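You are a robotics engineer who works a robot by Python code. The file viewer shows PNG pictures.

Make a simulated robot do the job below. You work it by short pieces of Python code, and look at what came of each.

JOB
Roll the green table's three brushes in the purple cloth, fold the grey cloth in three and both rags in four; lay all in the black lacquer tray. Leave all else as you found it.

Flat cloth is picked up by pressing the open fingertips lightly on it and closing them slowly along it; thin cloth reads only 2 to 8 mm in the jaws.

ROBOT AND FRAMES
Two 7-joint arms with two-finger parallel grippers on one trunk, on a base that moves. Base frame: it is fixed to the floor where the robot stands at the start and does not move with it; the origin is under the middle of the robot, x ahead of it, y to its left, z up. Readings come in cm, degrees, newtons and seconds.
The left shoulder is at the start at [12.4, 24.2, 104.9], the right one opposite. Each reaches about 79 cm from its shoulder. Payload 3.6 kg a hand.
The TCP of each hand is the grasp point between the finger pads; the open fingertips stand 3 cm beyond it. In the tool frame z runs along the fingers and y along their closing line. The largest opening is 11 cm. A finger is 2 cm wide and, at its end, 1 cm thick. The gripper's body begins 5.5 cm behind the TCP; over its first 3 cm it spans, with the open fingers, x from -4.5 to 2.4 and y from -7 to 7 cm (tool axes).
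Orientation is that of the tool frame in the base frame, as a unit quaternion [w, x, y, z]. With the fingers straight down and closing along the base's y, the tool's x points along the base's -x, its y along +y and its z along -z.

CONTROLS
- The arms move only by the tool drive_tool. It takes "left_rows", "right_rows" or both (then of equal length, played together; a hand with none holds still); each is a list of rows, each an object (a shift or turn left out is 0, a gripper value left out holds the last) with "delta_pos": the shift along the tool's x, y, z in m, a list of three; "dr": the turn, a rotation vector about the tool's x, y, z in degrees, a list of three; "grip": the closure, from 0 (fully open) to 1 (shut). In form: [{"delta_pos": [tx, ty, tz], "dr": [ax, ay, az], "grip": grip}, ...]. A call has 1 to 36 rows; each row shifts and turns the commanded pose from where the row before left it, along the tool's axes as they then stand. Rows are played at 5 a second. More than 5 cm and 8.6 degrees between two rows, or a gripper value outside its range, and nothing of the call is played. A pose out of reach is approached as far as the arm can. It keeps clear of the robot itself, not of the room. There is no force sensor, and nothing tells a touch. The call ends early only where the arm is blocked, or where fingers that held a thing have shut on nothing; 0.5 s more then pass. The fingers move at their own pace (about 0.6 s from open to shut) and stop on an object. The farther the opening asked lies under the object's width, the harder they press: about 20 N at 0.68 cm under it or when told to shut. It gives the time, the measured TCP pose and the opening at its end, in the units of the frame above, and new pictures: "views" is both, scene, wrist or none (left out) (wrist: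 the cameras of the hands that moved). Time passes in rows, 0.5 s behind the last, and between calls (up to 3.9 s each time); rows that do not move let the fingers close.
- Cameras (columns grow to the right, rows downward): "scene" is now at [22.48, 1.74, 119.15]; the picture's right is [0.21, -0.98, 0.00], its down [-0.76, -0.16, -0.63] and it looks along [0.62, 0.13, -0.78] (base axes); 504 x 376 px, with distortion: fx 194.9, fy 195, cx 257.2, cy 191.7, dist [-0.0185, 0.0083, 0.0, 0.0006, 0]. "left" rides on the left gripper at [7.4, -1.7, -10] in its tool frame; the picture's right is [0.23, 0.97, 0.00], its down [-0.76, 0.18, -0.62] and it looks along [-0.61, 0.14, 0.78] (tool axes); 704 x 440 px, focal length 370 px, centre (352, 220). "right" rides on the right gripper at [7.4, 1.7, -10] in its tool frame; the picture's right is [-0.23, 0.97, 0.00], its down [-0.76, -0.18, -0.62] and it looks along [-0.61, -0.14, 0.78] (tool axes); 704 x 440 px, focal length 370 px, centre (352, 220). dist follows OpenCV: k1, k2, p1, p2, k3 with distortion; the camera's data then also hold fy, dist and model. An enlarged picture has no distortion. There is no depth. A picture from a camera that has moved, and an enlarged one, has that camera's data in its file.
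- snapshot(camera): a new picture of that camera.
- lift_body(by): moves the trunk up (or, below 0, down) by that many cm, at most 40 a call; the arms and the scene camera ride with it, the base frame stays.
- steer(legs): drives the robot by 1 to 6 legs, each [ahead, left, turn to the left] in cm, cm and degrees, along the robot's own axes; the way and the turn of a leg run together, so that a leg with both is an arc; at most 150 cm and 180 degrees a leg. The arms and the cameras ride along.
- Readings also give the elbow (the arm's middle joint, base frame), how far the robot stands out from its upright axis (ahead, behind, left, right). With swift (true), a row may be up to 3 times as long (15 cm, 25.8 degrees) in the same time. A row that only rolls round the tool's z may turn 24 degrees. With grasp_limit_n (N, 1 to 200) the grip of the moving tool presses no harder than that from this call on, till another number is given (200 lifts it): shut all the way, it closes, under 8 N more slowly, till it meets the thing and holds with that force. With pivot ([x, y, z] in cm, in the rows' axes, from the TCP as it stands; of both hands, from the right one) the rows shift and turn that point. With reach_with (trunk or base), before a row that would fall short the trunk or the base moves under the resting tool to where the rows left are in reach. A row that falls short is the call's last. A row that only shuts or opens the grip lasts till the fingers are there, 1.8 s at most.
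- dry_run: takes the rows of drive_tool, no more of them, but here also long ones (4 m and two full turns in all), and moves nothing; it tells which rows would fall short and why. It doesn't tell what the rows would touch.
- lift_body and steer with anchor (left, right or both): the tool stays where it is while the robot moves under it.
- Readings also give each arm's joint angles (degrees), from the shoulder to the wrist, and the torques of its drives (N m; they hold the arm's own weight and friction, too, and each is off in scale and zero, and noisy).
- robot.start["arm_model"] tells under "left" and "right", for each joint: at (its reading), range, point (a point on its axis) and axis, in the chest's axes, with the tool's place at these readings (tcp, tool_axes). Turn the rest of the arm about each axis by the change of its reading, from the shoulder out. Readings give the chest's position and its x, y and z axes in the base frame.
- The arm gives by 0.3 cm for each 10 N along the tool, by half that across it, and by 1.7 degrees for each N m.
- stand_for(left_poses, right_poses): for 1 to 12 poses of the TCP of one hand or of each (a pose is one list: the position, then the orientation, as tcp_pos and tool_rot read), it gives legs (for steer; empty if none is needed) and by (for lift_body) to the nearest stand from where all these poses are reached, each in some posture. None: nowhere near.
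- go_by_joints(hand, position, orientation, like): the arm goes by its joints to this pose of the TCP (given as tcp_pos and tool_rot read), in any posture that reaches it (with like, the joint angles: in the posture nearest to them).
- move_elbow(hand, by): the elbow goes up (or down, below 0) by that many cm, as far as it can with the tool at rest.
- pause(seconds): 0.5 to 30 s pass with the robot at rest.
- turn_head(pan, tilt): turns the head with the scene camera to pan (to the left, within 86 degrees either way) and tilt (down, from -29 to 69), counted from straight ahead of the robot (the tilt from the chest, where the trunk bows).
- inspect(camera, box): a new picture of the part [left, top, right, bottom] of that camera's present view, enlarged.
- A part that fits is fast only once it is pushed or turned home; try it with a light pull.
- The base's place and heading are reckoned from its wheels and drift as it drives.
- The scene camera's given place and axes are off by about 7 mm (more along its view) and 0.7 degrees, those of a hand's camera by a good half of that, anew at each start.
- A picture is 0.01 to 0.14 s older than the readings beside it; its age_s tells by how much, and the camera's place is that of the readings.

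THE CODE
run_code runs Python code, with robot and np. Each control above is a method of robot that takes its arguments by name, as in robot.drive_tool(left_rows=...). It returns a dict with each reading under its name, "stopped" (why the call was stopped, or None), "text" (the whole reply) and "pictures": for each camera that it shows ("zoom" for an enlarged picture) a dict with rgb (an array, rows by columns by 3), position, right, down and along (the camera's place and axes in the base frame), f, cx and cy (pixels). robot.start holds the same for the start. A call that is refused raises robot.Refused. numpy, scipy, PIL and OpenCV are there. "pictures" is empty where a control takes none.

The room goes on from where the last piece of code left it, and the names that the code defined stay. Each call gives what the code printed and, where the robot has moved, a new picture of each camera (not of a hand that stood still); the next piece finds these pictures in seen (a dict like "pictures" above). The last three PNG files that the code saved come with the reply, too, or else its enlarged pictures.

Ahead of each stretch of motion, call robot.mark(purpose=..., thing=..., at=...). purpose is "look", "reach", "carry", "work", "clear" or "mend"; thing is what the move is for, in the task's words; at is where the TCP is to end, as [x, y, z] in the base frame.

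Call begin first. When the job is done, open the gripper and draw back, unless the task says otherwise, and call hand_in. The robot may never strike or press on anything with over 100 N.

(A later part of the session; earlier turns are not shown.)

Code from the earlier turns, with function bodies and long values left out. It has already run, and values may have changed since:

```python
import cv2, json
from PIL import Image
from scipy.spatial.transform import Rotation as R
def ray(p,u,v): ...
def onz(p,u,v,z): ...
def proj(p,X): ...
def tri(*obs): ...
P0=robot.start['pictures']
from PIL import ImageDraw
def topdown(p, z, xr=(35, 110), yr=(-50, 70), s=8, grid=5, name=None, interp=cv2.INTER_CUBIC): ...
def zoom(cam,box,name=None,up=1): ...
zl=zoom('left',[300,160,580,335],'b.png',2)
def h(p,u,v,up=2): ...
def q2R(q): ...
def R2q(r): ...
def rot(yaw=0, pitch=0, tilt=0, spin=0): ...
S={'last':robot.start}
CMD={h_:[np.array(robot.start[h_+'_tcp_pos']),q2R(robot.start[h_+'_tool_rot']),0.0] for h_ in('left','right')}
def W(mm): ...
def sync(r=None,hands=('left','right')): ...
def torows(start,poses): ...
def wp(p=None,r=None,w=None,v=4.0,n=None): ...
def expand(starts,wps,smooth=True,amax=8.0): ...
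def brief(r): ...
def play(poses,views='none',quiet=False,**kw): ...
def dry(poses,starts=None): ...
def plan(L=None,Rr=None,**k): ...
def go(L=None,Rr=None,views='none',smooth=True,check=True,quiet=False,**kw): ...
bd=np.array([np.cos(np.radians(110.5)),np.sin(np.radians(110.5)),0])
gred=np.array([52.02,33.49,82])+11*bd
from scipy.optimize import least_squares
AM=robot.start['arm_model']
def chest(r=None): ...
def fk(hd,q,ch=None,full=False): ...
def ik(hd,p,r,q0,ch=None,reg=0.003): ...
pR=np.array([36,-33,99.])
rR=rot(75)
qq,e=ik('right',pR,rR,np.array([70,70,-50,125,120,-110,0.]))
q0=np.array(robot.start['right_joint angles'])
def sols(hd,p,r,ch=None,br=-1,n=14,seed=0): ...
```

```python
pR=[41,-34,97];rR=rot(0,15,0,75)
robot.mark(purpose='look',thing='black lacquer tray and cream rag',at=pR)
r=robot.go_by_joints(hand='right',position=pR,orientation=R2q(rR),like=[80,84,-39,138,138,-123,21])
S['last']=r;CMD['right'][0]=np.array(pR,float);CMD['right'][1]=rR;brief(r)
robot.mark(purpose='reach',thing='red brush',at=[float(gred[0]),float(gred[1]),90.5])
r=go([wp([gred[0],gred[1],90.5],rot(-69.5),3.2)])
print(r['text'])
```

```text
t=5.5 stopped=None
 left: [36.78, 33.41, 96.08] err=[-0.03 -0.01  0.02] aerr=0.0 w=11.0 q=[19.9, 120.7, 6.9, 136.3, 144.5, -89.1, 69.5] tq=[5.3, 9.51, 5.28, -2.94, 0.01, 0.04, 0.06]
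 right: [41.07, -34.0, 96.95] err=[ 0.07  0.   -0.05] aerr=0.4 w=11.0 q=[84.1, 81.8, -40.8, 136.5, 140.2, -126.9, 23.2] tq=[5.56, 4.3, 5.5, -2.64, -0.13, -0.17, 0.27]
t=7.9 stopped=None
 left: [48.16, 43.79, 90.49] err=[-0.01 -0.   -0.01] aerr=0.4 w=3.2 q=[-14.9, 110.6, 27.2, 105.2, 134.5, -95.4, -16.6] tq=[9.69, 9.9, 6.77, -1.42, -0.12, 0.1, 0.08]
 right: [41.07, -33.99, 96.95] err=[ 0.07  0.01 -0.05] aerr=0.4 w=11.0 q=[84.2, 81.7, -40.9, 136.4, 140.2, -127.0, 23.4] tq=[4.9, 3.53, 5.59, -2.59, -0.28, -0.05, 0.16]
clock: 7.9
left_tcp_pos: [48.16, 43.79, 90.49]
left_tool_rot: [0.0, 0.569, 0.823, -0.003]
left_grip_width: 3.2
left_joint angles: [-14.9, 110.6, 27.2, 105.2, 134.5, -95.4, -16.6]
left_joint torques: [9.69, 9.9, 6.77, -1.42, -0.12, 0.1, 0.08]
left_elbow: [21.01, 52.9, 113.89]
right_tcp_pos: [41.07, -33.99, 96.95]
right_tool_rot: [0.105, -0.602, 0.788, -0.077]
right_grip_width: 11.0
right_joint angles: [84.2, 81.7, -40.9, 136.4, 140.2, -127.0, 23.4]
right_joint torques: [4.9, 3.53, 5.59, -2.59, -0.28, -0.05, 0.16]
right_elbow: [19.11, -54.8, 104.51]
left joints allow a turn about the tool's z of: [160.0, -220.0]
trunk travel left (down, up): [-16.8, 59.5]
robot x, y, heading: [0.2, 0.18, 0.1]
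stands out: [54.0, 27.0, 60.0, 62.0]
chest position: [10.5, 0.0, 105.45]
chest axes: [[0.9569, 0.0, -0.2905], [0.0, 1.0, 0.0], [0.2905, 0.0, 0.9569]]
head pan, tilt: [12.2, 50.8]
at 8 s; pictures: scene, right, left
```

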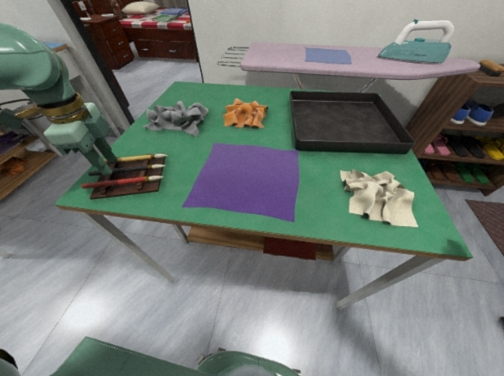

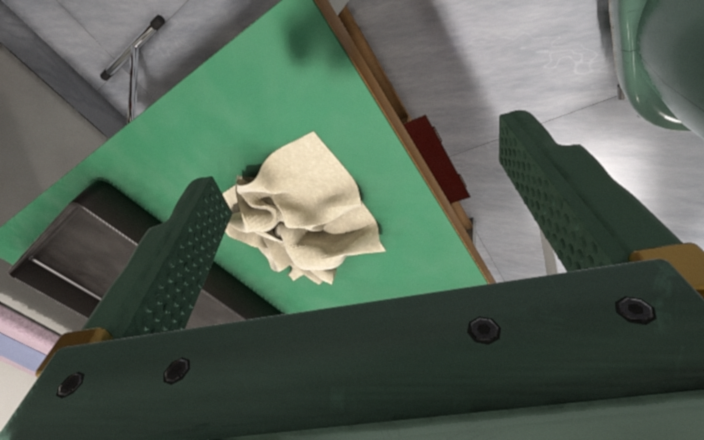

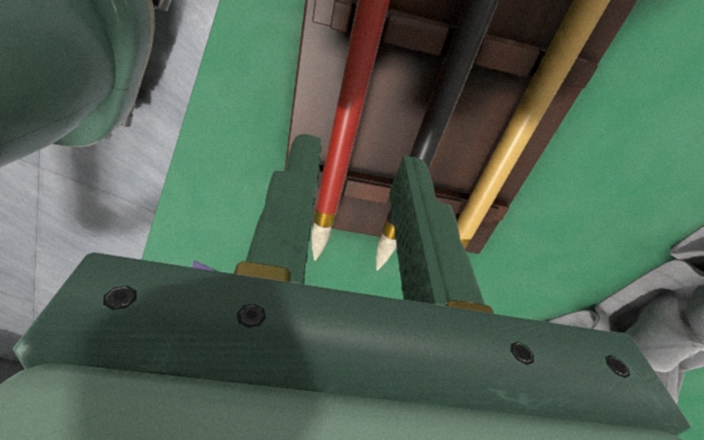

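```python
P1=dict(seen)
def mosaic(z,xr,yr,s=16,name='m.png',cam='scene',grid=5,tile=None,base=None):
    p=base or robot.snapshot(camera=cam)['pictures'][cam]
    Hh,Ww=p['rgb'].shape[:2]
    H=int((xr[1]-xr[0])*s);Wd=int((yr[1]-yr[0])*s)
    X=xr[1]-(np.arange(H)+.5)/s; Y=yr[1]-(np.arange(Wd)+.5)/s
    XX,YY=np.meshgrid(X,Y,indexing='ij');pts=np.stack([XX.ravel(),YY.ravel(),np.full(XX.size,z)],1)
    uv=proj(p,pts);ok=(uv[:,0]>0)&(uv[:,0]<Ww)&(uv[:,1]>0)&(uv[:,1]<Hh)
    u0,v0=uv[ok].min(0);u1,v1=uv[ok].max(0)
    tw=tile or 130;th=tw*Hh/Ww
    out=np.zeros((H,Wd,3),np.uint8);best=np.full((H,Wd),-1e9)
    for a in np.linspace(u0-3,max(u0-3,u1+3-tw),max(1,int(np.ceil((u1-u0+6-tw)/(tw*0.9)))+1)):
      for b in np.linspace(v0-3,max(v0-3,v1+3-th),max(1,int(np.ceil((v1-v0+6-th)/(th*0.9)))+1)):
        a_=int(np.clip(a,0,Ww-tw));b_=int(np.clip(b,0,Hh-th))
        q=zoom(cam,[a_,b_,a_+tw,b_+th]);w=np.clip(proj(q,pts),-9999,9999).reshape(H,Wd,2).astype(np.float32)
        sc=np.minimum(np.minimum(w[...,0],q['rgb'].shape[1]-1-w[...,0]),np.minimum(w[...,1],q['rgb'].shape[0]-1-w[...,1]))
        im=cv2.remap(q['rgb'],w[...,0],w[...,1],cv2.INTER_CUBIC);m=sc>best;out[m]=im[m];best[m]=sc[m]
    I=Image.fromarray(out);d=ImageDraw.Draw(I,'RGBA')
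    if grid:
      for x in range(int(np.ceil(xr[0]/grid)*grid),int(xr[1])+1,grid):
        r=(xr[1]-x)*s; d.line([(0,r),(Wd,r)],fill=(255,255,255,50)); d.text((2,r),str(x),fill=(255,255,0))
      for y in range(int(np.ceil(yr[0]/grid)*grid),int(yr[1])+1,grid):
        c=(yr[1]-y)*s; d.line([(c,0),(c,H)],fill=(255,255,255,50)); d.text((c+1,2),str(y),fill=(255,255,0))
    I.save(name);return out
mosaic(79.3,(36,130),(-45,68),s=11,name='m.png')
zc=zoom('scene',[325,155,435,237],'c.png',2)
for n,a,b in [('redtip',(78,433),(315,260)),('blacktip',(126,602),(378,269)),('redferr',(343,404),(325,215))]:
    print(n,tri(h(zl,*a),(P1['left'],*b)))
I=Image.fromarray(P1['left']['rgb']).resize((1408,880),Image.BICUBIC);d=ImageDraw.Draw(I)
for t in range(0,21,1):
  for k in range(3):
    u=proj(P1['left'],np.array([52.02,33.49,82])+t*bd+k*4.35*np.array([bd[1],-bd[0],0]))[0]*2+.5; d.ellipse([u[0]-2,u[1]-2,u[0]+2,u[1]+2],fill='cyan')
for s_ in(-1,1):
  for xx in(-1,0,1):
    u=proj(P1['left'],CMD['left'][0]+CMD['left'][1].apply([xx,s_*1.6,3]))[0]*2+.5; d.ellipse([u[0]-2,u[1]-2,u[0]+2,u[1]+2],fill='yellow')
I.save('d.png')
```

```text
redtip (array([51.82, 33.45, 82.23]), [0.07, 0.07])
blacktip (array([56.06, 35.06, 82.12]), [0.06, 0.06])
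redferr (array([50.03, 37.65, 82.62]), [0.26, 0.26])
at 8 s; pictures: m.png, c.png, d.png
```

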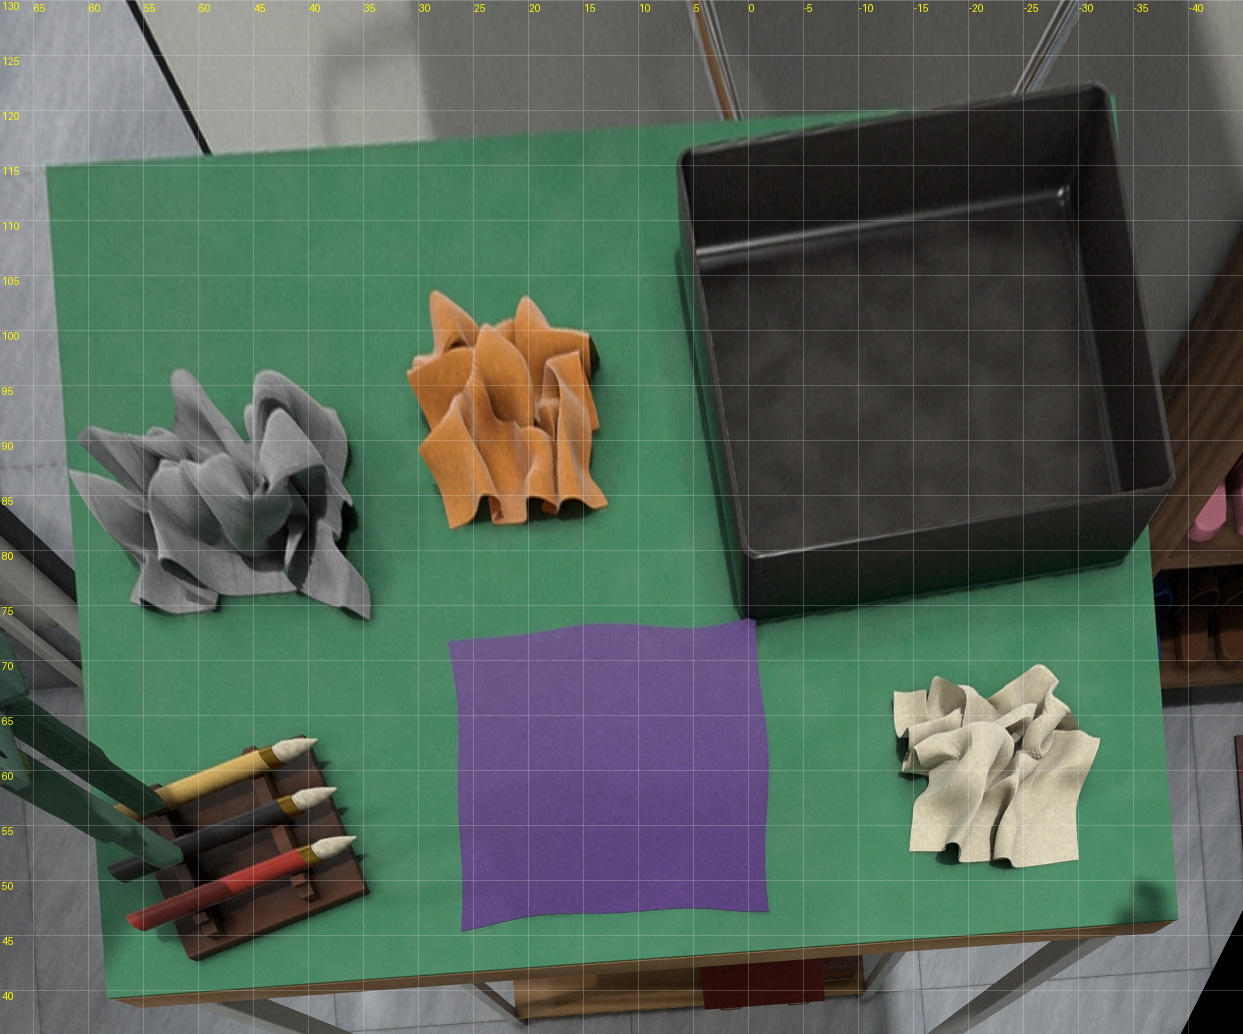

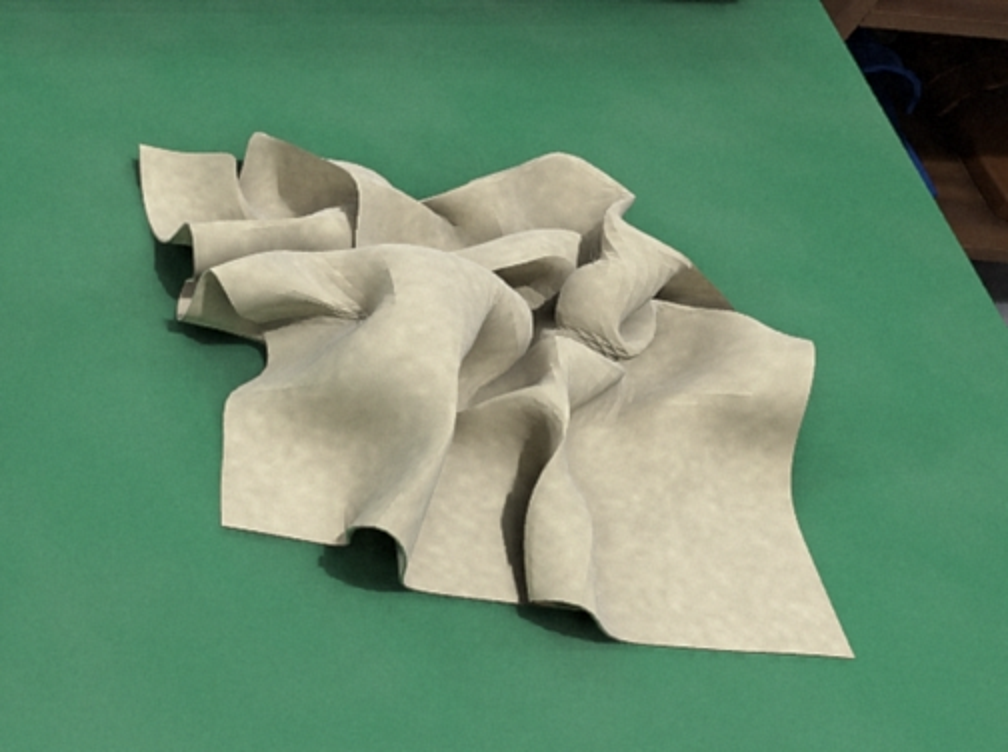

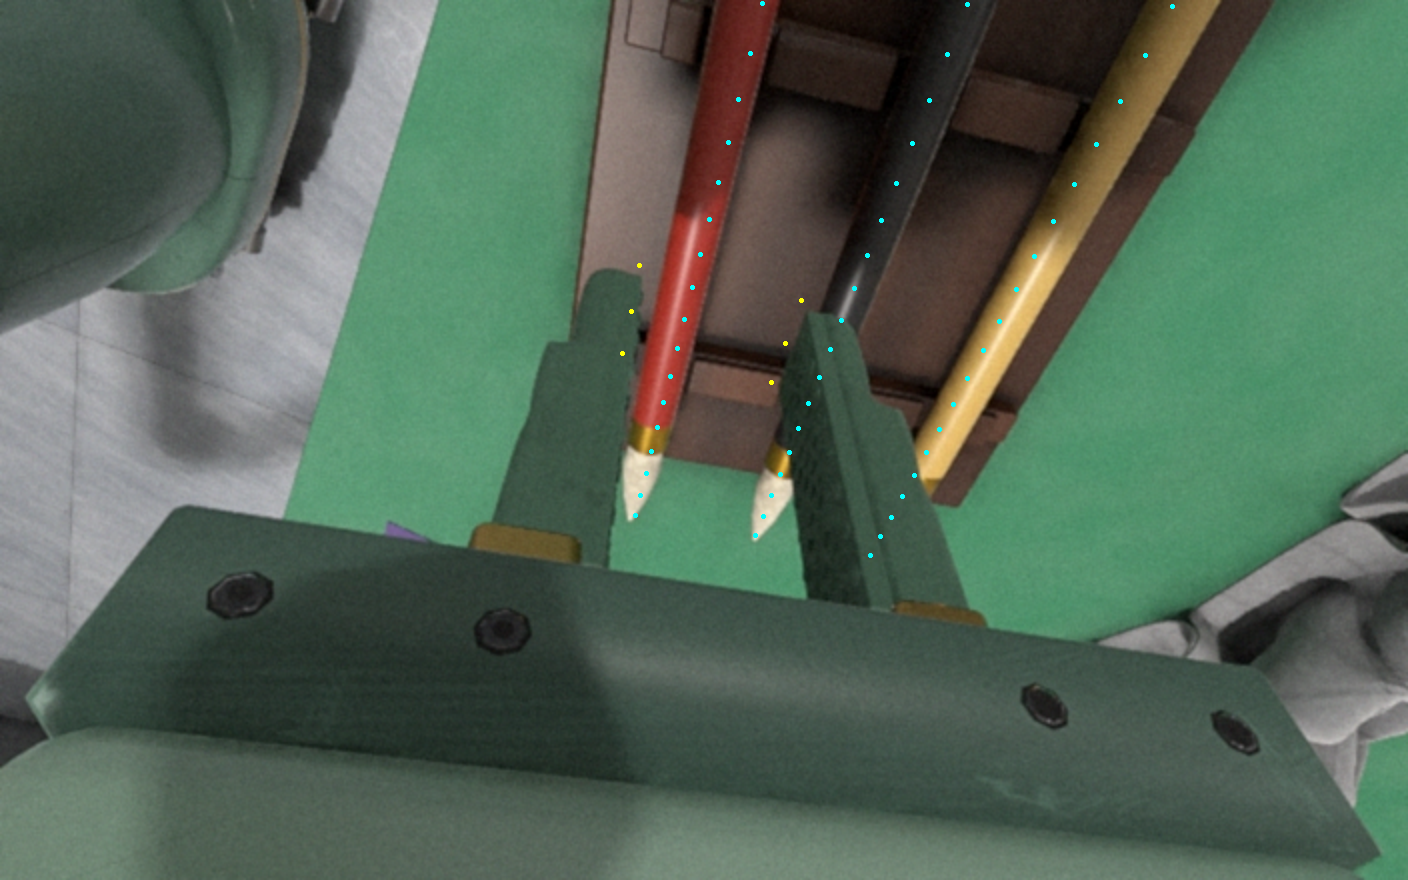

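```python
za=zoom('left',[160,235,250,291],'a.png',1)
zb=zoom('left',[290,170,530,320],'b.png',2)
print(tri((P0['left'],235,148.3),(P1['left'],193.5,260.5)))
print(tri((P0['left'],235,148.3),(P1['left'],193.5,260.5),(P0['scene'],183,206)))
```

```text
(array([45.01, 25.79, 79.81]), [0.01, 0.01])
(array([45.23, 25.6 , 79.66]), [0.19, 0.21, 0.34])
at 8 s; pictures: a.png, b.png
```

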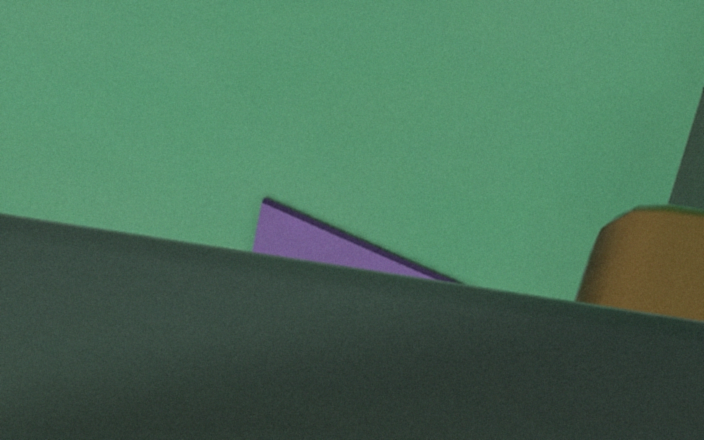

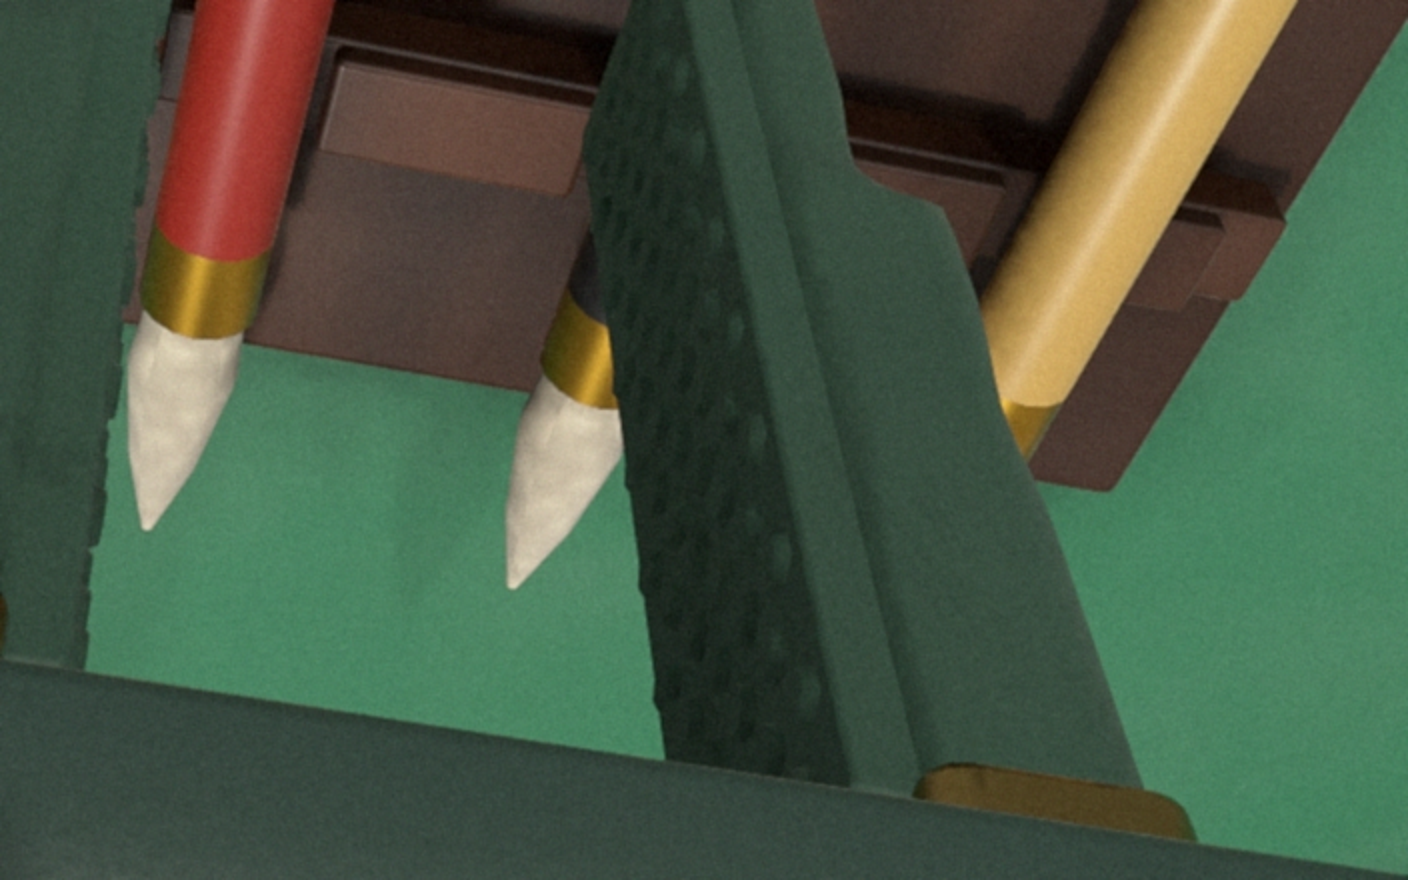

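```python
bn=np.array([bd[1],-bd[0],0])
def mark(p,t,at): robot.mark(purpose=p,thing=t,at=[round(float(a),2) for a in at])
def up(p,dz): return np.array(p,float)+[0,0,dz]
g=gred-0.2*bn; g[2]=84.55
mark('reach','red brush',g)
go([wp(g,v=2.5),wp(w=0.3,n=3)],smooth=False)
YAWC=3.3
ex=np.array([np.cos(np.radians(YAWC)),np.sin(np.radians(YAWC)),0]);ey=np.array([-ex[1],ex[0],0])
d1=np.array([63.0,13.1,82.8])
mark('carry','red brush',d1)
r=go([wp(up(g,3.5),v=2.5),wp(up(d1,4.5),rot(-90+YAWC)),wp(up(d1,0.0),v=1.6)],views='wrist')
z=zoom('scene',[190,120,310,210],'a.png',2)
```

```text
t=9.9 stopped=None
 left: [47.94, 43.72, 84.59] err=[-0.04 -0.    0.04] aerr=0.4 w=1.23 q=[-23.3, 108.8, 27.6, 106.8, 125.0, -85.9, -18.4] tq=[9.42, 8.75, 6.71, -1.65, -0.2, 0.03, 0.0]
 right: [41.07, -33.99, 96.94] err=[ 0.07  0.01 -0.06] aerr=0.4 w=11.0 q=[84.5, 81.7, -40.8, 136.4, 140.7, -127.3, 23.6] tq=[5.03, 3.8, 5.44, -2.34, -0.22, -0.11, 0.22]
left hand would fall short: row 11, 12, 13, 16 (row 11: joint 1, 2 at its end (1 is at the shoulder); short by 3.0 cm and 1.0 degrees; another posture of the arm reaches the last pose; with reach_with the robot looks for a place from which the rows are in reach)
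Traceback (most recent call last):
  File "code13", line 12, in <module>
    r=go([wp(up(g,3.5),v=2.5),wp(up(d1,4.5),rot(-90+YAWC)),wp(up(d1,0.0),v=1.6)],views='wrist')
  File "code6", line 63, in go
    if 'every row is in reach' not in t or 'short' in t: print(t); raise RuntimeError('not in reach')
                                                                   ^^^^^^^^^^^^^^^^^^^^^^^^^^^^^^^^^^
RuntimeError: not in reach
at 10 s; pictures: scene, left
```

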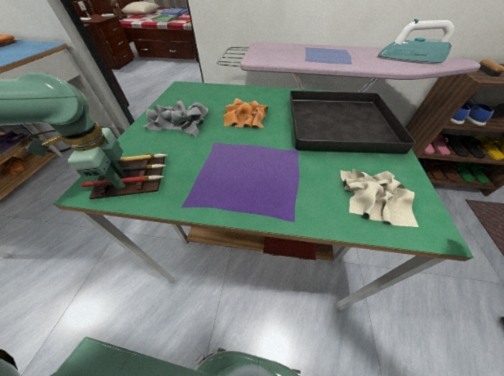

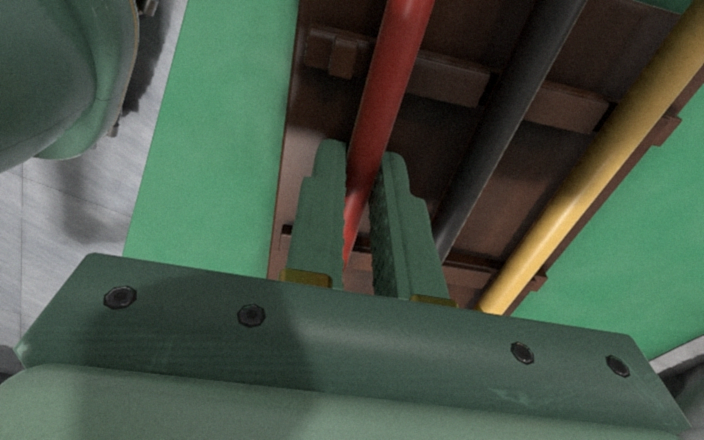

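```python
def Q(hd): return np.array(S['last'][hd+'_joint angles'])
rr=rot(-90+YAWC)
for s in sols('left',up(d1,6),rr): print(s)
print()
for s in sols('left',g,rot(-69.5)): print(s)
qa,_=ik('left',up(g,6),rot(-69.5),Q('left'))
qb,e=ik('left',up(d1,6),rr,np.array([95,23,-73,64,115,-119,-11.]));print(qa,qb,e)
for s in np.linspace(0,1,11):
    P,M,pts=fk('left',qa+(qb-qa)*s,full=True);print(P,M.apply([0,0,1]),pts[3][0])
```

```text
(38.0, array([ 102.,   21.,  -76.,   72.,  126., -125.,    7.]), array([ 42.,  33., 103.]))
(37.0, array([ 101.,   21.,  -74.,   72.,  126., -127.,    8.]), array([ 42.,  33., 103.]))
(37.0, array([ 105.,   22.,  -81.,   72.,  127., -120.,    4.]), array([ 42.,  33., 104.]))
(37.0, array([ 105.,   22.,  -81.,   72.,  127., -120.,    4.]), array([ 42.,  33., 104.]))
(35.0, array([ 100.,   21.,  -72.,   72.,  125., -129.,    9.]), array([ 42.,  33., 102.]))
(35.0, array([ 110.,   22.,  -89.,   72.,  129., -114.,    1.]), array([ 42.,  33., 106.]))
(33.0, array([ 113.,   22.,  -94.,   72.,  131., -110.,   -1.]), array([ 42.,  33., 108.]))
(28.0, array([  96.,   19.,  -65.,   72.,  124., -136.,   13.]), array([ 42.,  32., 100.]))
(27.0, array([  95.,   19.,  -64.,   72.,  124., -137.,   13.]), array([ 42.,  32., 100.]))
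(26.0, array([  95.,   19.,  -63.,   72.,  124., -138.,   14.]), array([ 42.,  32., 100.]))
(26.0, array([  95.,   19.,  -63.,   72.,  124., -138.,   14.]), array([ 42.,  32., 100.]))
(22.0, array([  93.,   18.,  -59.,   72.,  124., -142.,   16.]), array([42., 31., 99.]))
(18.0, array([  92.,   17.,  -57.,   72.,  124., -146.,   18.]), array([42., 31., 98.]))
(14.0, array([  90.,   16.,  -53.,   72.,  125., -150.,   21.]), array([42., 30., 97.]))

(38.0, array([  69.,   76.,  -48.,  106.,  124., -120.,   -2.]), array([ 21.,  54., 100.]))
(38.0, array([  85.,   79.,  -67.,  106.,  123., -113.,   -6.]), array([ 21.,  54., 103.]))
(38.0, array([ 101.,   79.,  -85.,  106.,  123., -108.,   -8.]), array([ 21.,  54., 104.]))
(38.0, array([  64.,   75.,  -42.,  106.,  124., -122.,   -1.]), array([ 21.,  54., 100.]))
(38.0, array([  63.,   75.,  -41.,  106.,  124., -123.,   -1.]), array([ 21.,  54., 100.]))
(38.0, array([  99.,   79.,  -84.,  106.,  123., -109.,   -8.]), array([ 21.,  54., 104.]))
(38.0, array([  72.,   77.,  -52.,  106.,  124., -118.,   -3.]), array([ 21.,  54., 101.]))
(38.0, array([  89.,   79.,  -72.,  106.,  123., -112.,   -6.]), array([ 21.,  54., 103.]))
(37.0, array([  57.,   73.,  -33.,  106.,  125., -127.,    2.]), array([21., 53., 98.]))
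(37.0, array([  57.,   73.,  -33.,  106.,  125., -127.,    2.]), array([21., 53., 98.]))
(34.0, array([  55.,   71.,  -30.,  106.,  125., -130.,    3.]), array([21., 53., 97.]))
(34.0, array([  55.,   72.,  -30.,  106.,  125., -130.,    3.]), array([21., 53., 98.]))
(33.0, array([  54.,   71.,  -29.,  106.,  126., -131.,    3.]), array([21., 53., 97.]))
(15.0, array([  46.,   63.,  -14.,  106.,  132., -149.,   14.]), array([22., 52., 93.]))
[-14.32 110.24  27.19 105.81 134.28 -95.97 -16.02] [ 103.32   21.66  -77.86   72.42  126.24 -123.2     5.94] 0.0010152433179345598
[47.98 43.72 90.55] [ 0.  0. -1.] [ 20.86  52.96 113.75]
[46.31 48.33 89.31] [ 0.03 -0.07 -1.  ] [ 17.36  54.57 110.45]
[45.18 50.35 86.5 ] [ 0.04 -0.16 -0.99] [ 15.5   55.3  106.09]
[45.34 49.71 82.96] [ 0.04 -0.27 -0.96] [ 15.55  55.13 101.36]
[46.97 46.66 79.7 ] [ 0.03 -0.37 -0.93] [17.53 54.06 97.01]
[49.76 41.73 77.58] [-0.01 -0.45 -0.9 ] [21.14 52.13 93.74]
[53.08 35.61 77.06] [-0.07 -0.47 -0.88] [25.87 49.41 92.08]
[56.31 29.06 78.19] [-0.12 -0.44 -0.89] [31.05 46.01 92.32]
[59.06 22.81 80.71] [-0.14 -0.35 -0.93] [35.96 42.05 94.5 ]
[61.25 17.38 84.3 ] [-0.1  -0.19 -0.98] [39.93 37.67 98.38]
[63.  13.1 88.8] [ 0. -0. -1.] [ 42.43  33.01 103.51]
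at 10 s; pictures: none, as the robot has not moved
```

```python
def gj(hd,p,r_,like):
    q,e=ik(hd,np.array(p,float),r_,np.array(like,float))
    r=robot.go_by_joints(**{'hand':hd,'position':[float(a) for a in p],'orientation':R2q(r_),'like':[float(a) for a in q]})
    S['last']=r;CMD[hd][0]=np.array(p,float);CMD[hd][1]=r_;brief(r);return r
mark('carry','red brush',d1)
go([wp(up(g,3),v=2.5),wp([48.5,40,97])],quiet=True)
r=gj('left',up(d1,13),rr,[100,21,-74,72,126,-127,8])
r=go([wp(up(d1,2),v=3.5),wp(up(d1,0.0),v=1.0)],views='wrist')
z=zoom('scene',[190,120,310,210],'a.png',2)
```

```text
Traceback (most recent call last):
  File "code15", line 8, in <module>
    r=gj('left',up(d1,13),rr,[100,21,-74,72,126,-127,8])
  File "code15", line 4, in gj
    r=robot.go_by_joints(**{'hand':hd,'position':[float(a) for a in p],'orientation':R2q(r_),'like':[float(a) for a in q]})
Refused: it found no way there; nothing moved
at 11 s; pictures: scene, left
```

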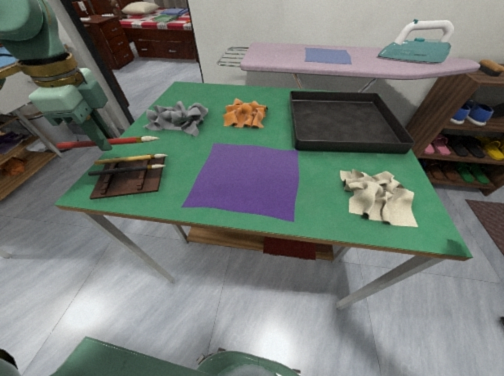

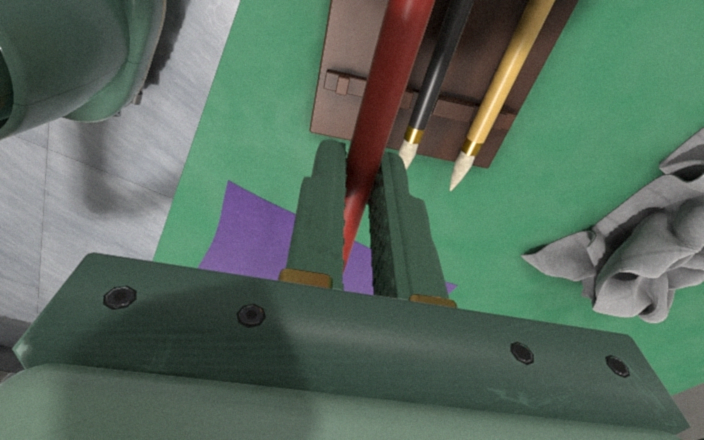

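```python
qa=Q('left');print(qa,S['last']['left_elbow'])
res=[]
for p in ([50,36,95],[53,30,95],[56,25,94],[59,20,93],[63,13,92],[48.5,40,97]):
    for m_,q,el in sols('left',p,rot(-80),n=12):
        if q[1]>90: continue
        Ps=[fk('left',qa+(q-qa)*s) for s in np.linspace(0,1,11)]
        zmin=min(a[0][2] for a in Ps);tl=max(np.degrees(np.arccos(-a[1].apply([0,0,1])[2])) for a in Ps)
        res.append((round(zmin-min(p[2],97),1),p,m_,q,el,round(tl)))
for a in sorted(res,key=lambda a:-a[0])[:25]: print(a)
```

```text
[  -9.6  117.4   30.1  106.   145.  -101.   -10.1] [21.58, 51.22, 117.8]
(np.float64(-3.0), [48.5, 40, 97], 9.0, array([  98.,   71.,  -58.,  106.,  155., -149.,   16.]), array([ 25.,  53., 104.]), 10)
(np.float64(-3.1), [50, 36, 95], 13.0, array([  94.,   64.,  -56.,  107.,  151., -148.,   21.]), array([ 28.,  51., 103.]), 11)
(np.float64(-3.1), [48.5, 40, 97], 1.0, array([  89.,   68.,  -47.,  106.,  163., -162.,   27.]), array([ 26.,  52., 103.]), 10)
(np.float64(-3.2), [50, 36, 95], 15.0, array([  96.,   65.,  -59.,  107.,  149., -145.,   19.]), array([ 28.,  51., 103.]), 11)
(np.float64(-3.2), [50, 36, 95], 14.0, array([  96.,   65.,  -59.,  107.,  150., -145.,   19.]), array([ 28.,  51., 103.]), 12)
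(np.float64(-3.2), [50, 36, 95], 14.0, array([  95.,   65.,  -58.,  107.,  150., -146.,   20.]), array([ 28.,  51., 103.]), 11)
(np.float64(-3.2), [48.5, 40, 97], 9.0, array([  97.,   70.,  -57.,  106.,  155., -150.,   17.]), array([ 25.,  53., 104.]), 10)
(np.float64(-3.2), [48.5, 40, 97], 7.0, array([  95.,   70.,  -55.,  106.,  157., -153.,   19.]), array([ 25.,  53., 104.]), 10)
(np.float64(-3.3), [50, 36, 95], 1.0, array([  85.,   61.,  -45.,  107.,  161., -163.,   34.]), array([ 29.,  51., 101.]), 12)
(np.float64(-3.4), [50, 36, 95], 19.0, array([ 108.,   67.,  -74.,  107.,  145., -134.,   10.]), array([ 27.,  52., 106.]), 13)
(np.float64(-3.4), [48.5, 40, 97], 12.0, array([ 104.,   72.,  -66.,  106.,  152., -144.,   12.]), array([ 25.,  53., 106.]), 10)
(np.float64(-3.5), [50, 36, 95], 17.0, array([ 102.,   66.,  -67.,  107.,  147., -139.,   14.]), array([ 27.,  52., 105.]), 12)
(np.float64(-3.5), [50, 36, 95], 17.0, array([ 101.,   66.,  -66.,  107.,  147., -140.,   15.]), array([ 28.,  52., 105.]), 12)
(np.float64(-3.5), [48.5, 40, 97], 14.0, array([ 111.,   72.,  -74.,  106.,  150., -139.,    8.]), array([ 24.,  53., 107.]), 11)
(np.float64(-3.5), [48.5, 40, 97], 11.0, array([ 103.,   71.,  -65.,  106.,  153., -145.,   12.]), array([ 25.,  53., 105.]), 11)
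(np.float64(-3.5), [48.5, 40, 97], 9.0, array([  97.,   70.,  -58.,  106.,  155., -150.,   17.]), array([ 25.,  53., 104.]), 10)
(np.float64(-3.6), [48.5, 40, 97], 14.0, array([ 109.,   72.,  -72.,  106.,  150., -140.,    9.]), array([ 25.,  53., 106.]), 11)
(np.float64(-3.7), [50, 36, 95], 21.0, array([ 116.,   68.,  -84.,  107.,  143., -128.,    6.]), array([ 27.,  52., 107.]), 14)
(np.float64(-3.7), [50, 36, 95], 19.0, array([ 109.,   67.,  -76.,  107.,  145., -133.,   10.]), array([ 27.,  52., 106.]), 13)
(np.float64(-4.0), [48.5, 40, 97], 15.0, array([ 117.,   73.,  -82.,  106.,  149., -135.,    5.]), array([ 24.,  53., 107.]), 12)
(np.float64(-4.1), [50, 36, 95], 22.0, array([ 123.,   68.,  -93.,  107.,  142., -124.,    3.]), array([ 26.,  52., 109.]), 15)
(np.float64(-4.4), [50, 36, 95], 22.0, array([ 124.,   68.,  -95.,  107.,  142., -123.,    2.]), array([ 26.,  52., 109.]), 15)
(np.float64(-4.4), [48.5, 40, 97], 17.0, array([ 128.,   73.,  -95.,  106.,  147., -129.,    0.]), array([ 24.,  53., 109.]), 14)
(np.float64(-4.5), [48.5, 40, 97], 17.0, array([ 127.,   73.,  -94.,  106.,  147., -130.,    1.]), array([ 24.,  53., 109.]), 13)
(np.float64(-4.7), [53, 30, 95], 15.0, array([  99.,   54.,  -62.,  103.,  149., -146.,   26.]), array([ 33.,  48., 103.]), 16)
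at 11 s; pictures: none, as the robot has not moved
```

```python
mark('carry','red brush',d1)
r=gj('left',[50,36,95],rot(-80),[104,66,-69,107,146,-138,13])
r=go([wp(up(d1,3.5),rr),wp(up(d1,0.0),v=1.2)],views='wrist')
z=zoom('scene',[190,120,310,210],'a.png',2)
```

```text
Traceback (most recent call last):
  File "code17", line 3, in <module>
    r=gj('left',[50,36,95],rot(-80),[104,66,-69,107,146,-138,13])
  File "code15", line 4, in gj
    r=robot.go_by_joints(**{'hand':hd,'position':[float(a) for a in p],'orientation':R2q(r_),'like':[float(a) for a in q]})
Refused: it found no way there; nothing moved
at 11 s; pictures: scene
```

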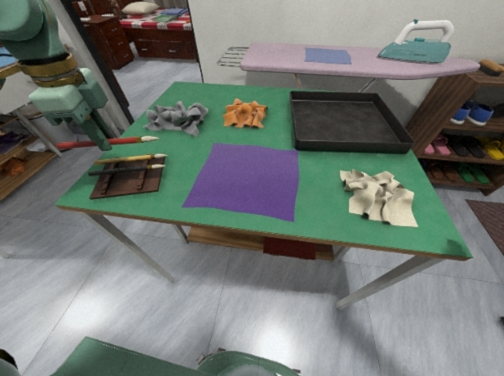

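```python
qb,e=ik('left',np.array([50,36,95.]),rot(-80),np.array([104,66,-69,107,146,-138,13.]))
for s in np.linspace(0,1,11):
    P,M,pts=fk('left',qa+(qb-qa)*s,full=True);print(P,M.apply([0,0,1]),pts[3][0])
for tgt in ([63,13.1,82.8],[50,13,83],[40,35,95]):
    print(tgt,dry(plan([wp(tgt,rr)])))
print(robot.stand_for(left_poses=[list(d1)+R2q(rr)]))
```

```text
[48.37 39.96 97.03] [ 0. -0. -1.] [ 21.62  51.17 117.79]
[46.31 43.82 97.41] [ 0.01 -0.01 -1.  ] [ 18.37  52.63 116.51]
[44.42 46.38 96.87] [ 0.02 -0.05 -1.  ] [ 15.9   53.79 114.42]
[43.08 47.64 95.68] [ 0.02 -0.1  -1.  ] [ 14.42  54.64 111.8 ]
[42.52 47.72 94.2 ] [ 0.01 -0.15 -0.99] [ 14.03  55.17 108.99]
[42.75 46.79 92.82] [-0.   -0.19 -0.98] [ 14.71  55.36 106.36]
[43.68 45.08 91.86] [-0.01 -0.21 -0.98] [ 16.36  55.22 104.23]
[45.08 42.87 91.54] [-0.03 -0.21 -0.98] [ 18.76  54.76 102.88]
[46.73 40.45 91.96] [-0.04 -0.17 -0.98] [ 21.61  54.   102.53]
[48.42 38.08 93.12] [-0.03 -0.1  -0.99] [ 24.59  52.96 103.26]
[50. 36. 95.] [-0.  0. -1.] [ 27.35  51.67 105.08]
[63, 13.1, 82.8] left hand would fall short: row 8, 9 (row 8: joint 1, 2 at its end (1 is at the shoulder); short by 2.7 cm and 1.0 degrees; another posture of the arm reaches the last pose; with reach_with the robot looks for a place from which the rows are in reach)
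[50, 13, 83] every row is in reach
[40, 35, 95] every row is in reach
{'stopped': None, 'text': 'legs: []\nby: -10.0', 'legs': [], 'by': -10.0, 'pictures': {}}
at 11 s; pictures: scene
```

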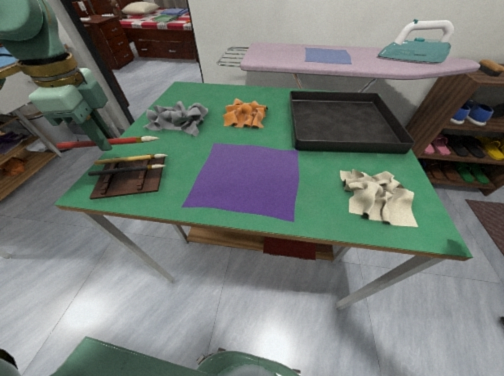

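```python
mark('carry','red brush',d1)
cands=[([53,30,93],rot(-84),[105,56,-72,103,143,-133,16]),([50,36,93],rot(-80),[116,68,-86,107,140,-122,4]),([50,36,93],rot(0,10,0,-80),[100,68,-70,112,130,-125,8]),([48.5,40,94],rot(-75),[105,73,-70,106,145,-135,8]),([45,38,94],rot(0,10,0,-75),[100,76,-66,120,135,-130,12])]
for p,r_,lk in cands:
    try:
        r=gj('left',p,r_,lk);print('ok',p);break
    except robot.Refused as e: print(p,e)
```

```text
[53, 30, 93] it found no way there; nothing moved
[50, 36, 93] it found no way there; nothing moved
t=15.0 stopped=None
 left: [50.02, 36.0, 92.96] err=[ 0.02  0.   -0.04] aerr=0.3 w=1.23 q=[98.3, 72.3, -66.6, 115.8, 128.3, -120.0, 3.2] tq=[9.61, 2.52, 7.36, -0.05, -0.25, 0.09, 0.1]
 right: [41.05, -34.01, 96.98] err=[ 0.05 -0.01 -0.02] aerr=0.3 w=11.0 q=[85.3, 81.9, -41.7, 136.4, 140.5, -126.9, 23.3] tq=[4.59, 3.48, 5.43, -2.71, -0.32, 0.03, 0.17]
ok [50, 36, 93]
at 15 s; pictures: scene, left
```

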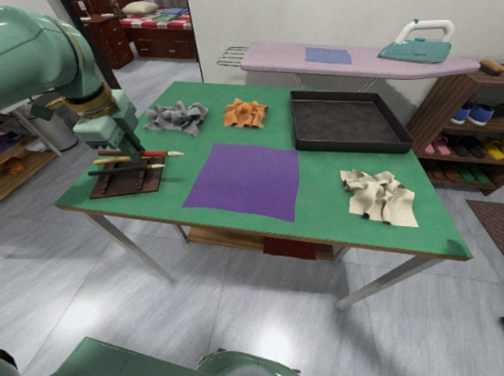

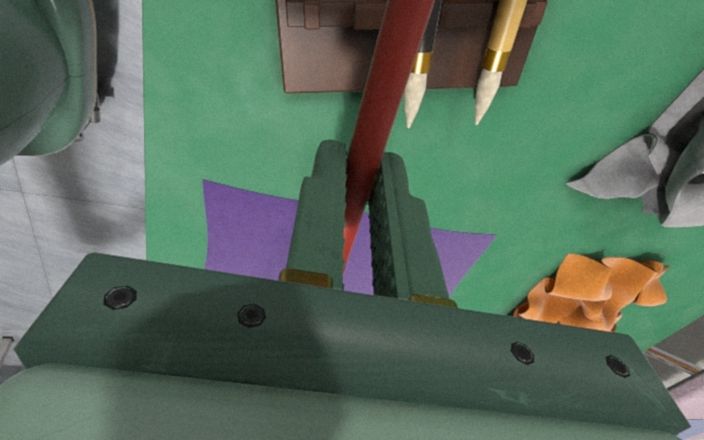

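```python
P2=dict(seen)
mark('carry','red brush',d1)
r=go([wp(up(d1,3.5),rr),wp(up(d1,0.0),v=1.2)],views='wrist')
z=zoom('scene',[190,120,310,210],'a.png',2)
```

```text
t=18.1 stopped=None
 left: [63.02, 13.06, 83.35] err=[ 0.02 -0.04  0.55] aerr=0.3 w=1.23 q=[95.4, 21.3, -75.0, 72.5, 116.8, -119.2, 2.8] tq=[10.99, 1.51, 3.71, 0.39, -0.29, -0.04, -0.02]
 right: [41.0, -34.04, 96.97] err=[ 0.   -0.04 -0.03] aerr=0.4 w=11.0 q=[85.2, 81.9, -41.8, 136.4, 140.4, -126.8, 23.2] tq=[5.39, 3.14, 5.69, -2.8, -0.16, -0.16, 0.24]
at 18 s; pictures: scene, left, a.png
```

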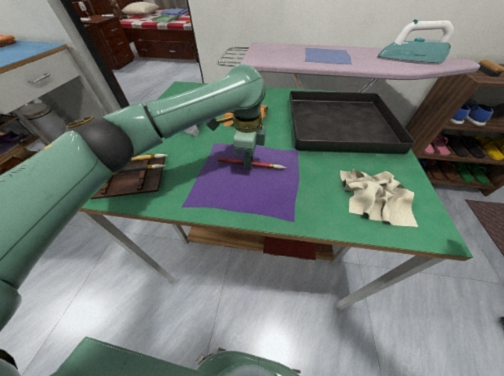

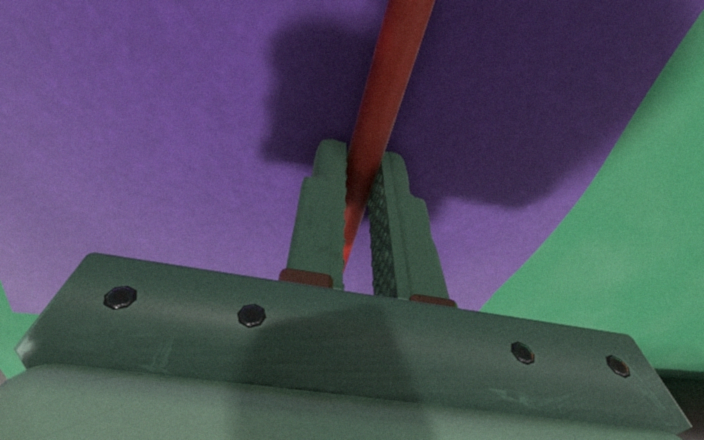

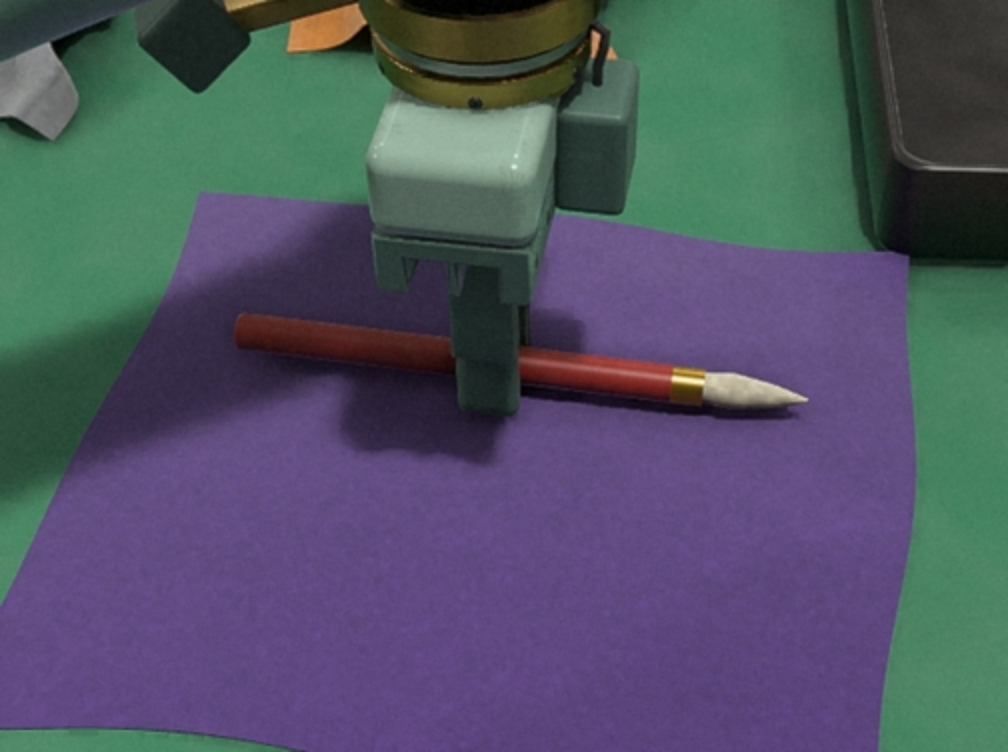

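```python
def tcp(hd,r=None):
    r=r or S['last'];return np.array(r[hd+'_tcp_pos']),q2R(r[hd+'_tool_rot'])
p,m=tcp('left')
print(proj(z,[p+m.apply([s,-0.615-0.9,3]) for s in(-1,1)])*2+.5, m.apply([0,1,0]))
print(tri((P2['left'],203,180),(P0['left'],235,148.3)),tri((P2['left'],203,180),(P1['left'],193.5,260.5)),tri((P2['left'],203,180),(P0['scene'],183,206)),tri((P2['left'],495,234),h(z,200,192)))
zz=zoom('scene',[225,145,295,197],'a.png',2)
zw=zoom('left',[250,90,490,240],'b.png',2)
print(S['last']['text'])
print(open('now.json').read()[:1500])
```

```text
[[513.98 400.71]
 [456.68 394.52]] [1.   0.06 0.01]
(array([45.11, 25.73, 79.7 ]), [0.06, 0.06]) (array([45.08, 25.63, 79.66]), [0.06, 0.06]) (array([45.33, 25.54, 79.7 ]), [0.21, 0.21]) (array([71.26, 27.02, 79.71]), [0.11, 0.11])
clock: 18.1
left_tcp_pos: [63.02, 13.06, 83.35]
left_tool_rot: [0.002, 0.686, 0.728, 0.002]
left_grip_width: 1.23
left_joint angles: [95.4, 21.3, -75.0, 72.5, 116.8, -119.2, 2.8]
left_joint torques: [10.99, 1.51, 3.71, 0.39, -0.29, -0.04, -0.02]
left_elbow: [42.01, 32.91, 99.59]
right_tcp_pos: [41.0, -34.04, 96.97]
right_tool_rot: [0.105, -0.602, 0.788, -0.077]
right_grip_width: 11.0
right_joint angles: [85.2, 81.9, -41.8, 136.4, 140.4, -126.8, 23.2]
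right_joint torques: [5.39, 3.14, 5.69, -2.8, -0.16, -0.16, 0.24]
right_elbow: [19.09, -54.8, 104.51]
left joints allow a turn about the tool's z of: [190.0, -180.0]
trunk travel left (down, up): [-16.8, 59.5]
robot x, y, heading: [0.2, 0.18, 0.1]
stands out: [69.0, 27.0, 40.0, 62.0]
chest position: [10.42, -0.03, 105.39]
chest axes: [[0.9569, 0.0001, -0.2905], [0.0, 1.0, 0.0004], [0.2905, -0.0003, 0.9569]]
head pan, tilt: [12.2, 50.8]
{"scene": "pics/058_scene", "right": "pics/058_right", "left": "pics/058_left"}
at 18 s; pictures: a.png, b.png
```

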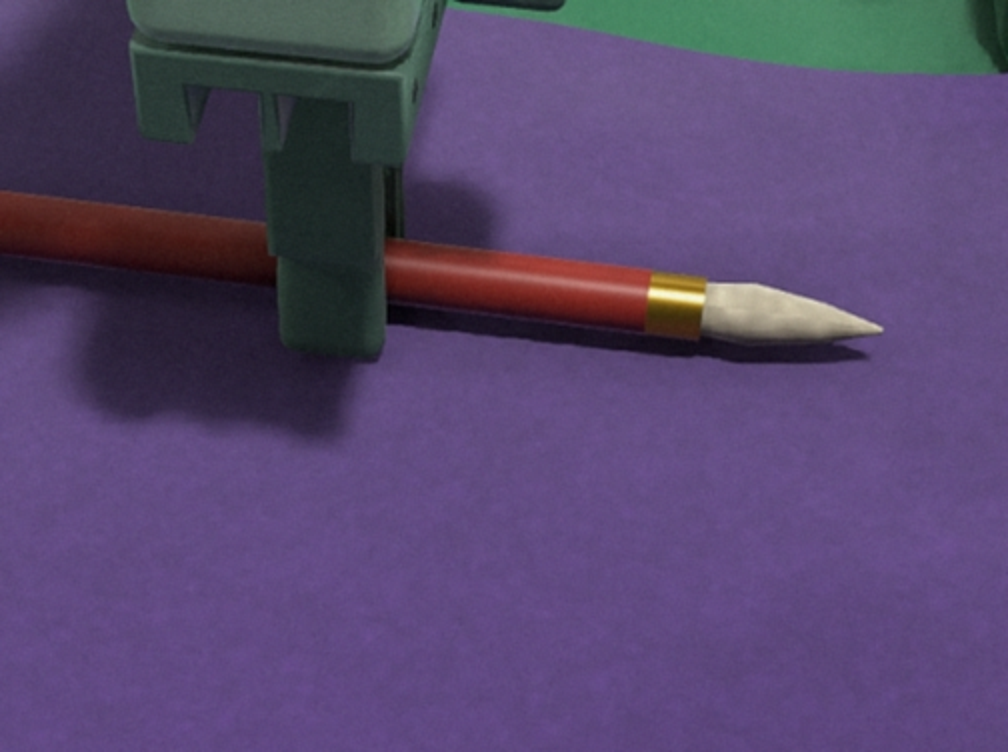

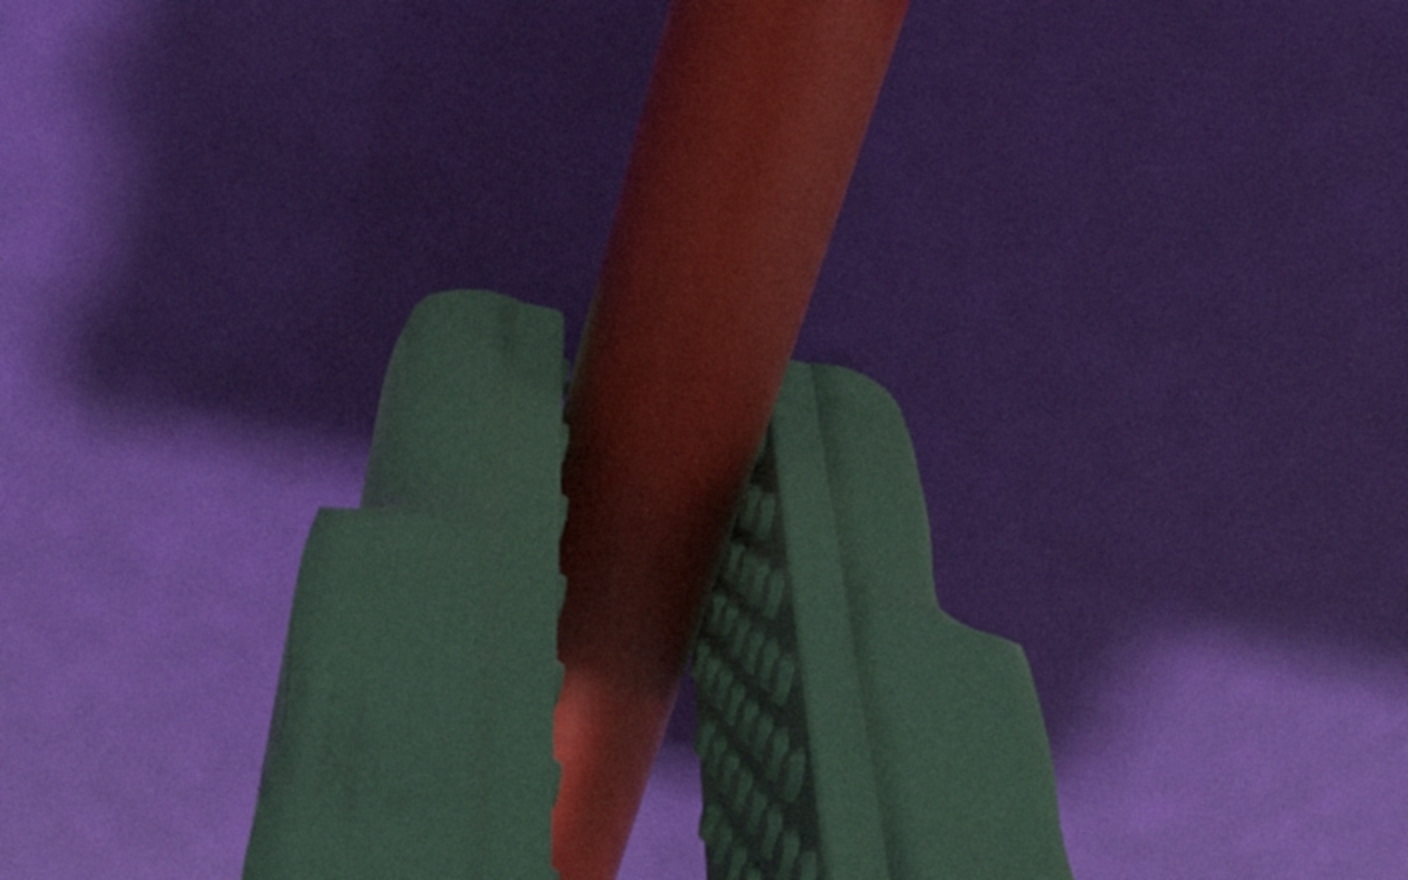

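```python
mark('clear','red brush',up(d1,4))
r=go([wp([63,13.1,83.42],n=1),wp(w=2.1,n=3)],smooth=False)
e=np.array(r['left_tcp_pos'])-CMD['left'][0]
if e[2]>0.3: sync(r,['left']);print('command restarts from the measured pose')
gb=g+4.35*bn
mark('reach','black brush',gb)
r=go([wp([63,13.1,87],v=2.0),wp(up(gb,4.5),rot(-69.5),3.0)],views='wrist')
z=zoom('scene',[190,120,310,210],'a.png',2)
def overlay(p,pts,name,sc=2,col='cyan'):
    I=Image.fromarray(p['rgb']).resize((p['rgb'].shape[1]*sc,p['rgb'].shape[0]*sc),Image.BICUBIC);d=ImageDraw.Draw(I)
    for u in (proj(p,pts)+.5)*sc-.5: d.ellipse([u[0]-2,u[1]-2,u[0]+2,u[1]+2],fill=col)
    I.save(name)
overlay(r['pictures']['left'],[np.r_[(gb+t*bd)[:2],82.15] for t in range(-11,6)],'b.png')
```

```text
t=19.5 stopped=None
 left: [63.01, 13.06, 83.41] err=[ 0.01 -0.04 -0.01] aerr=0.1 w=2.08 q=[95.7, 21.4, -75.2, 72.8, 117.3, -119.5, 3.2] tq=[17.66, 1.15, 6.85, 1.34, -0.05, 0.01, 0.04]
 right: [41.08, -34.03, 96.96] err=[ 0.08 -0.03 -0.04] aerr=0.3 w=11.0 q=[85.3, 81.9, -41.7, 136.4, 140.5, -127.0, 23.3] tq=[5.24, 3.52, 5.52, -2.61, -0.23, -0.06, 0.19]
t=22.9 stopped=None
 left: [52.08, 45.3, 89.08] err=[0.03 0.05 0.03] aerr=0.3 w=2.98 q=[94.4, 72.2, -68.5, 94.7, 130.0, -123.8, -5.1] tq=[11.15, 2.69, 7.16, 0.15, 0.06, -0.02, 0.08]
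 right: [41.07, -34.04, 96.95] err=[ 0.07 -0.04 -0.05] aerr=0.4 w=11.0 q=[85.0, 81.9, -41.8, 136.4, 140.1, -126.6, 23.0] tq=[5.49, 3.14, 5.32, -2.52, -0.21, -0.14, 0.27]
at 23 s; pictures: scene, left, a.png, b.png
```

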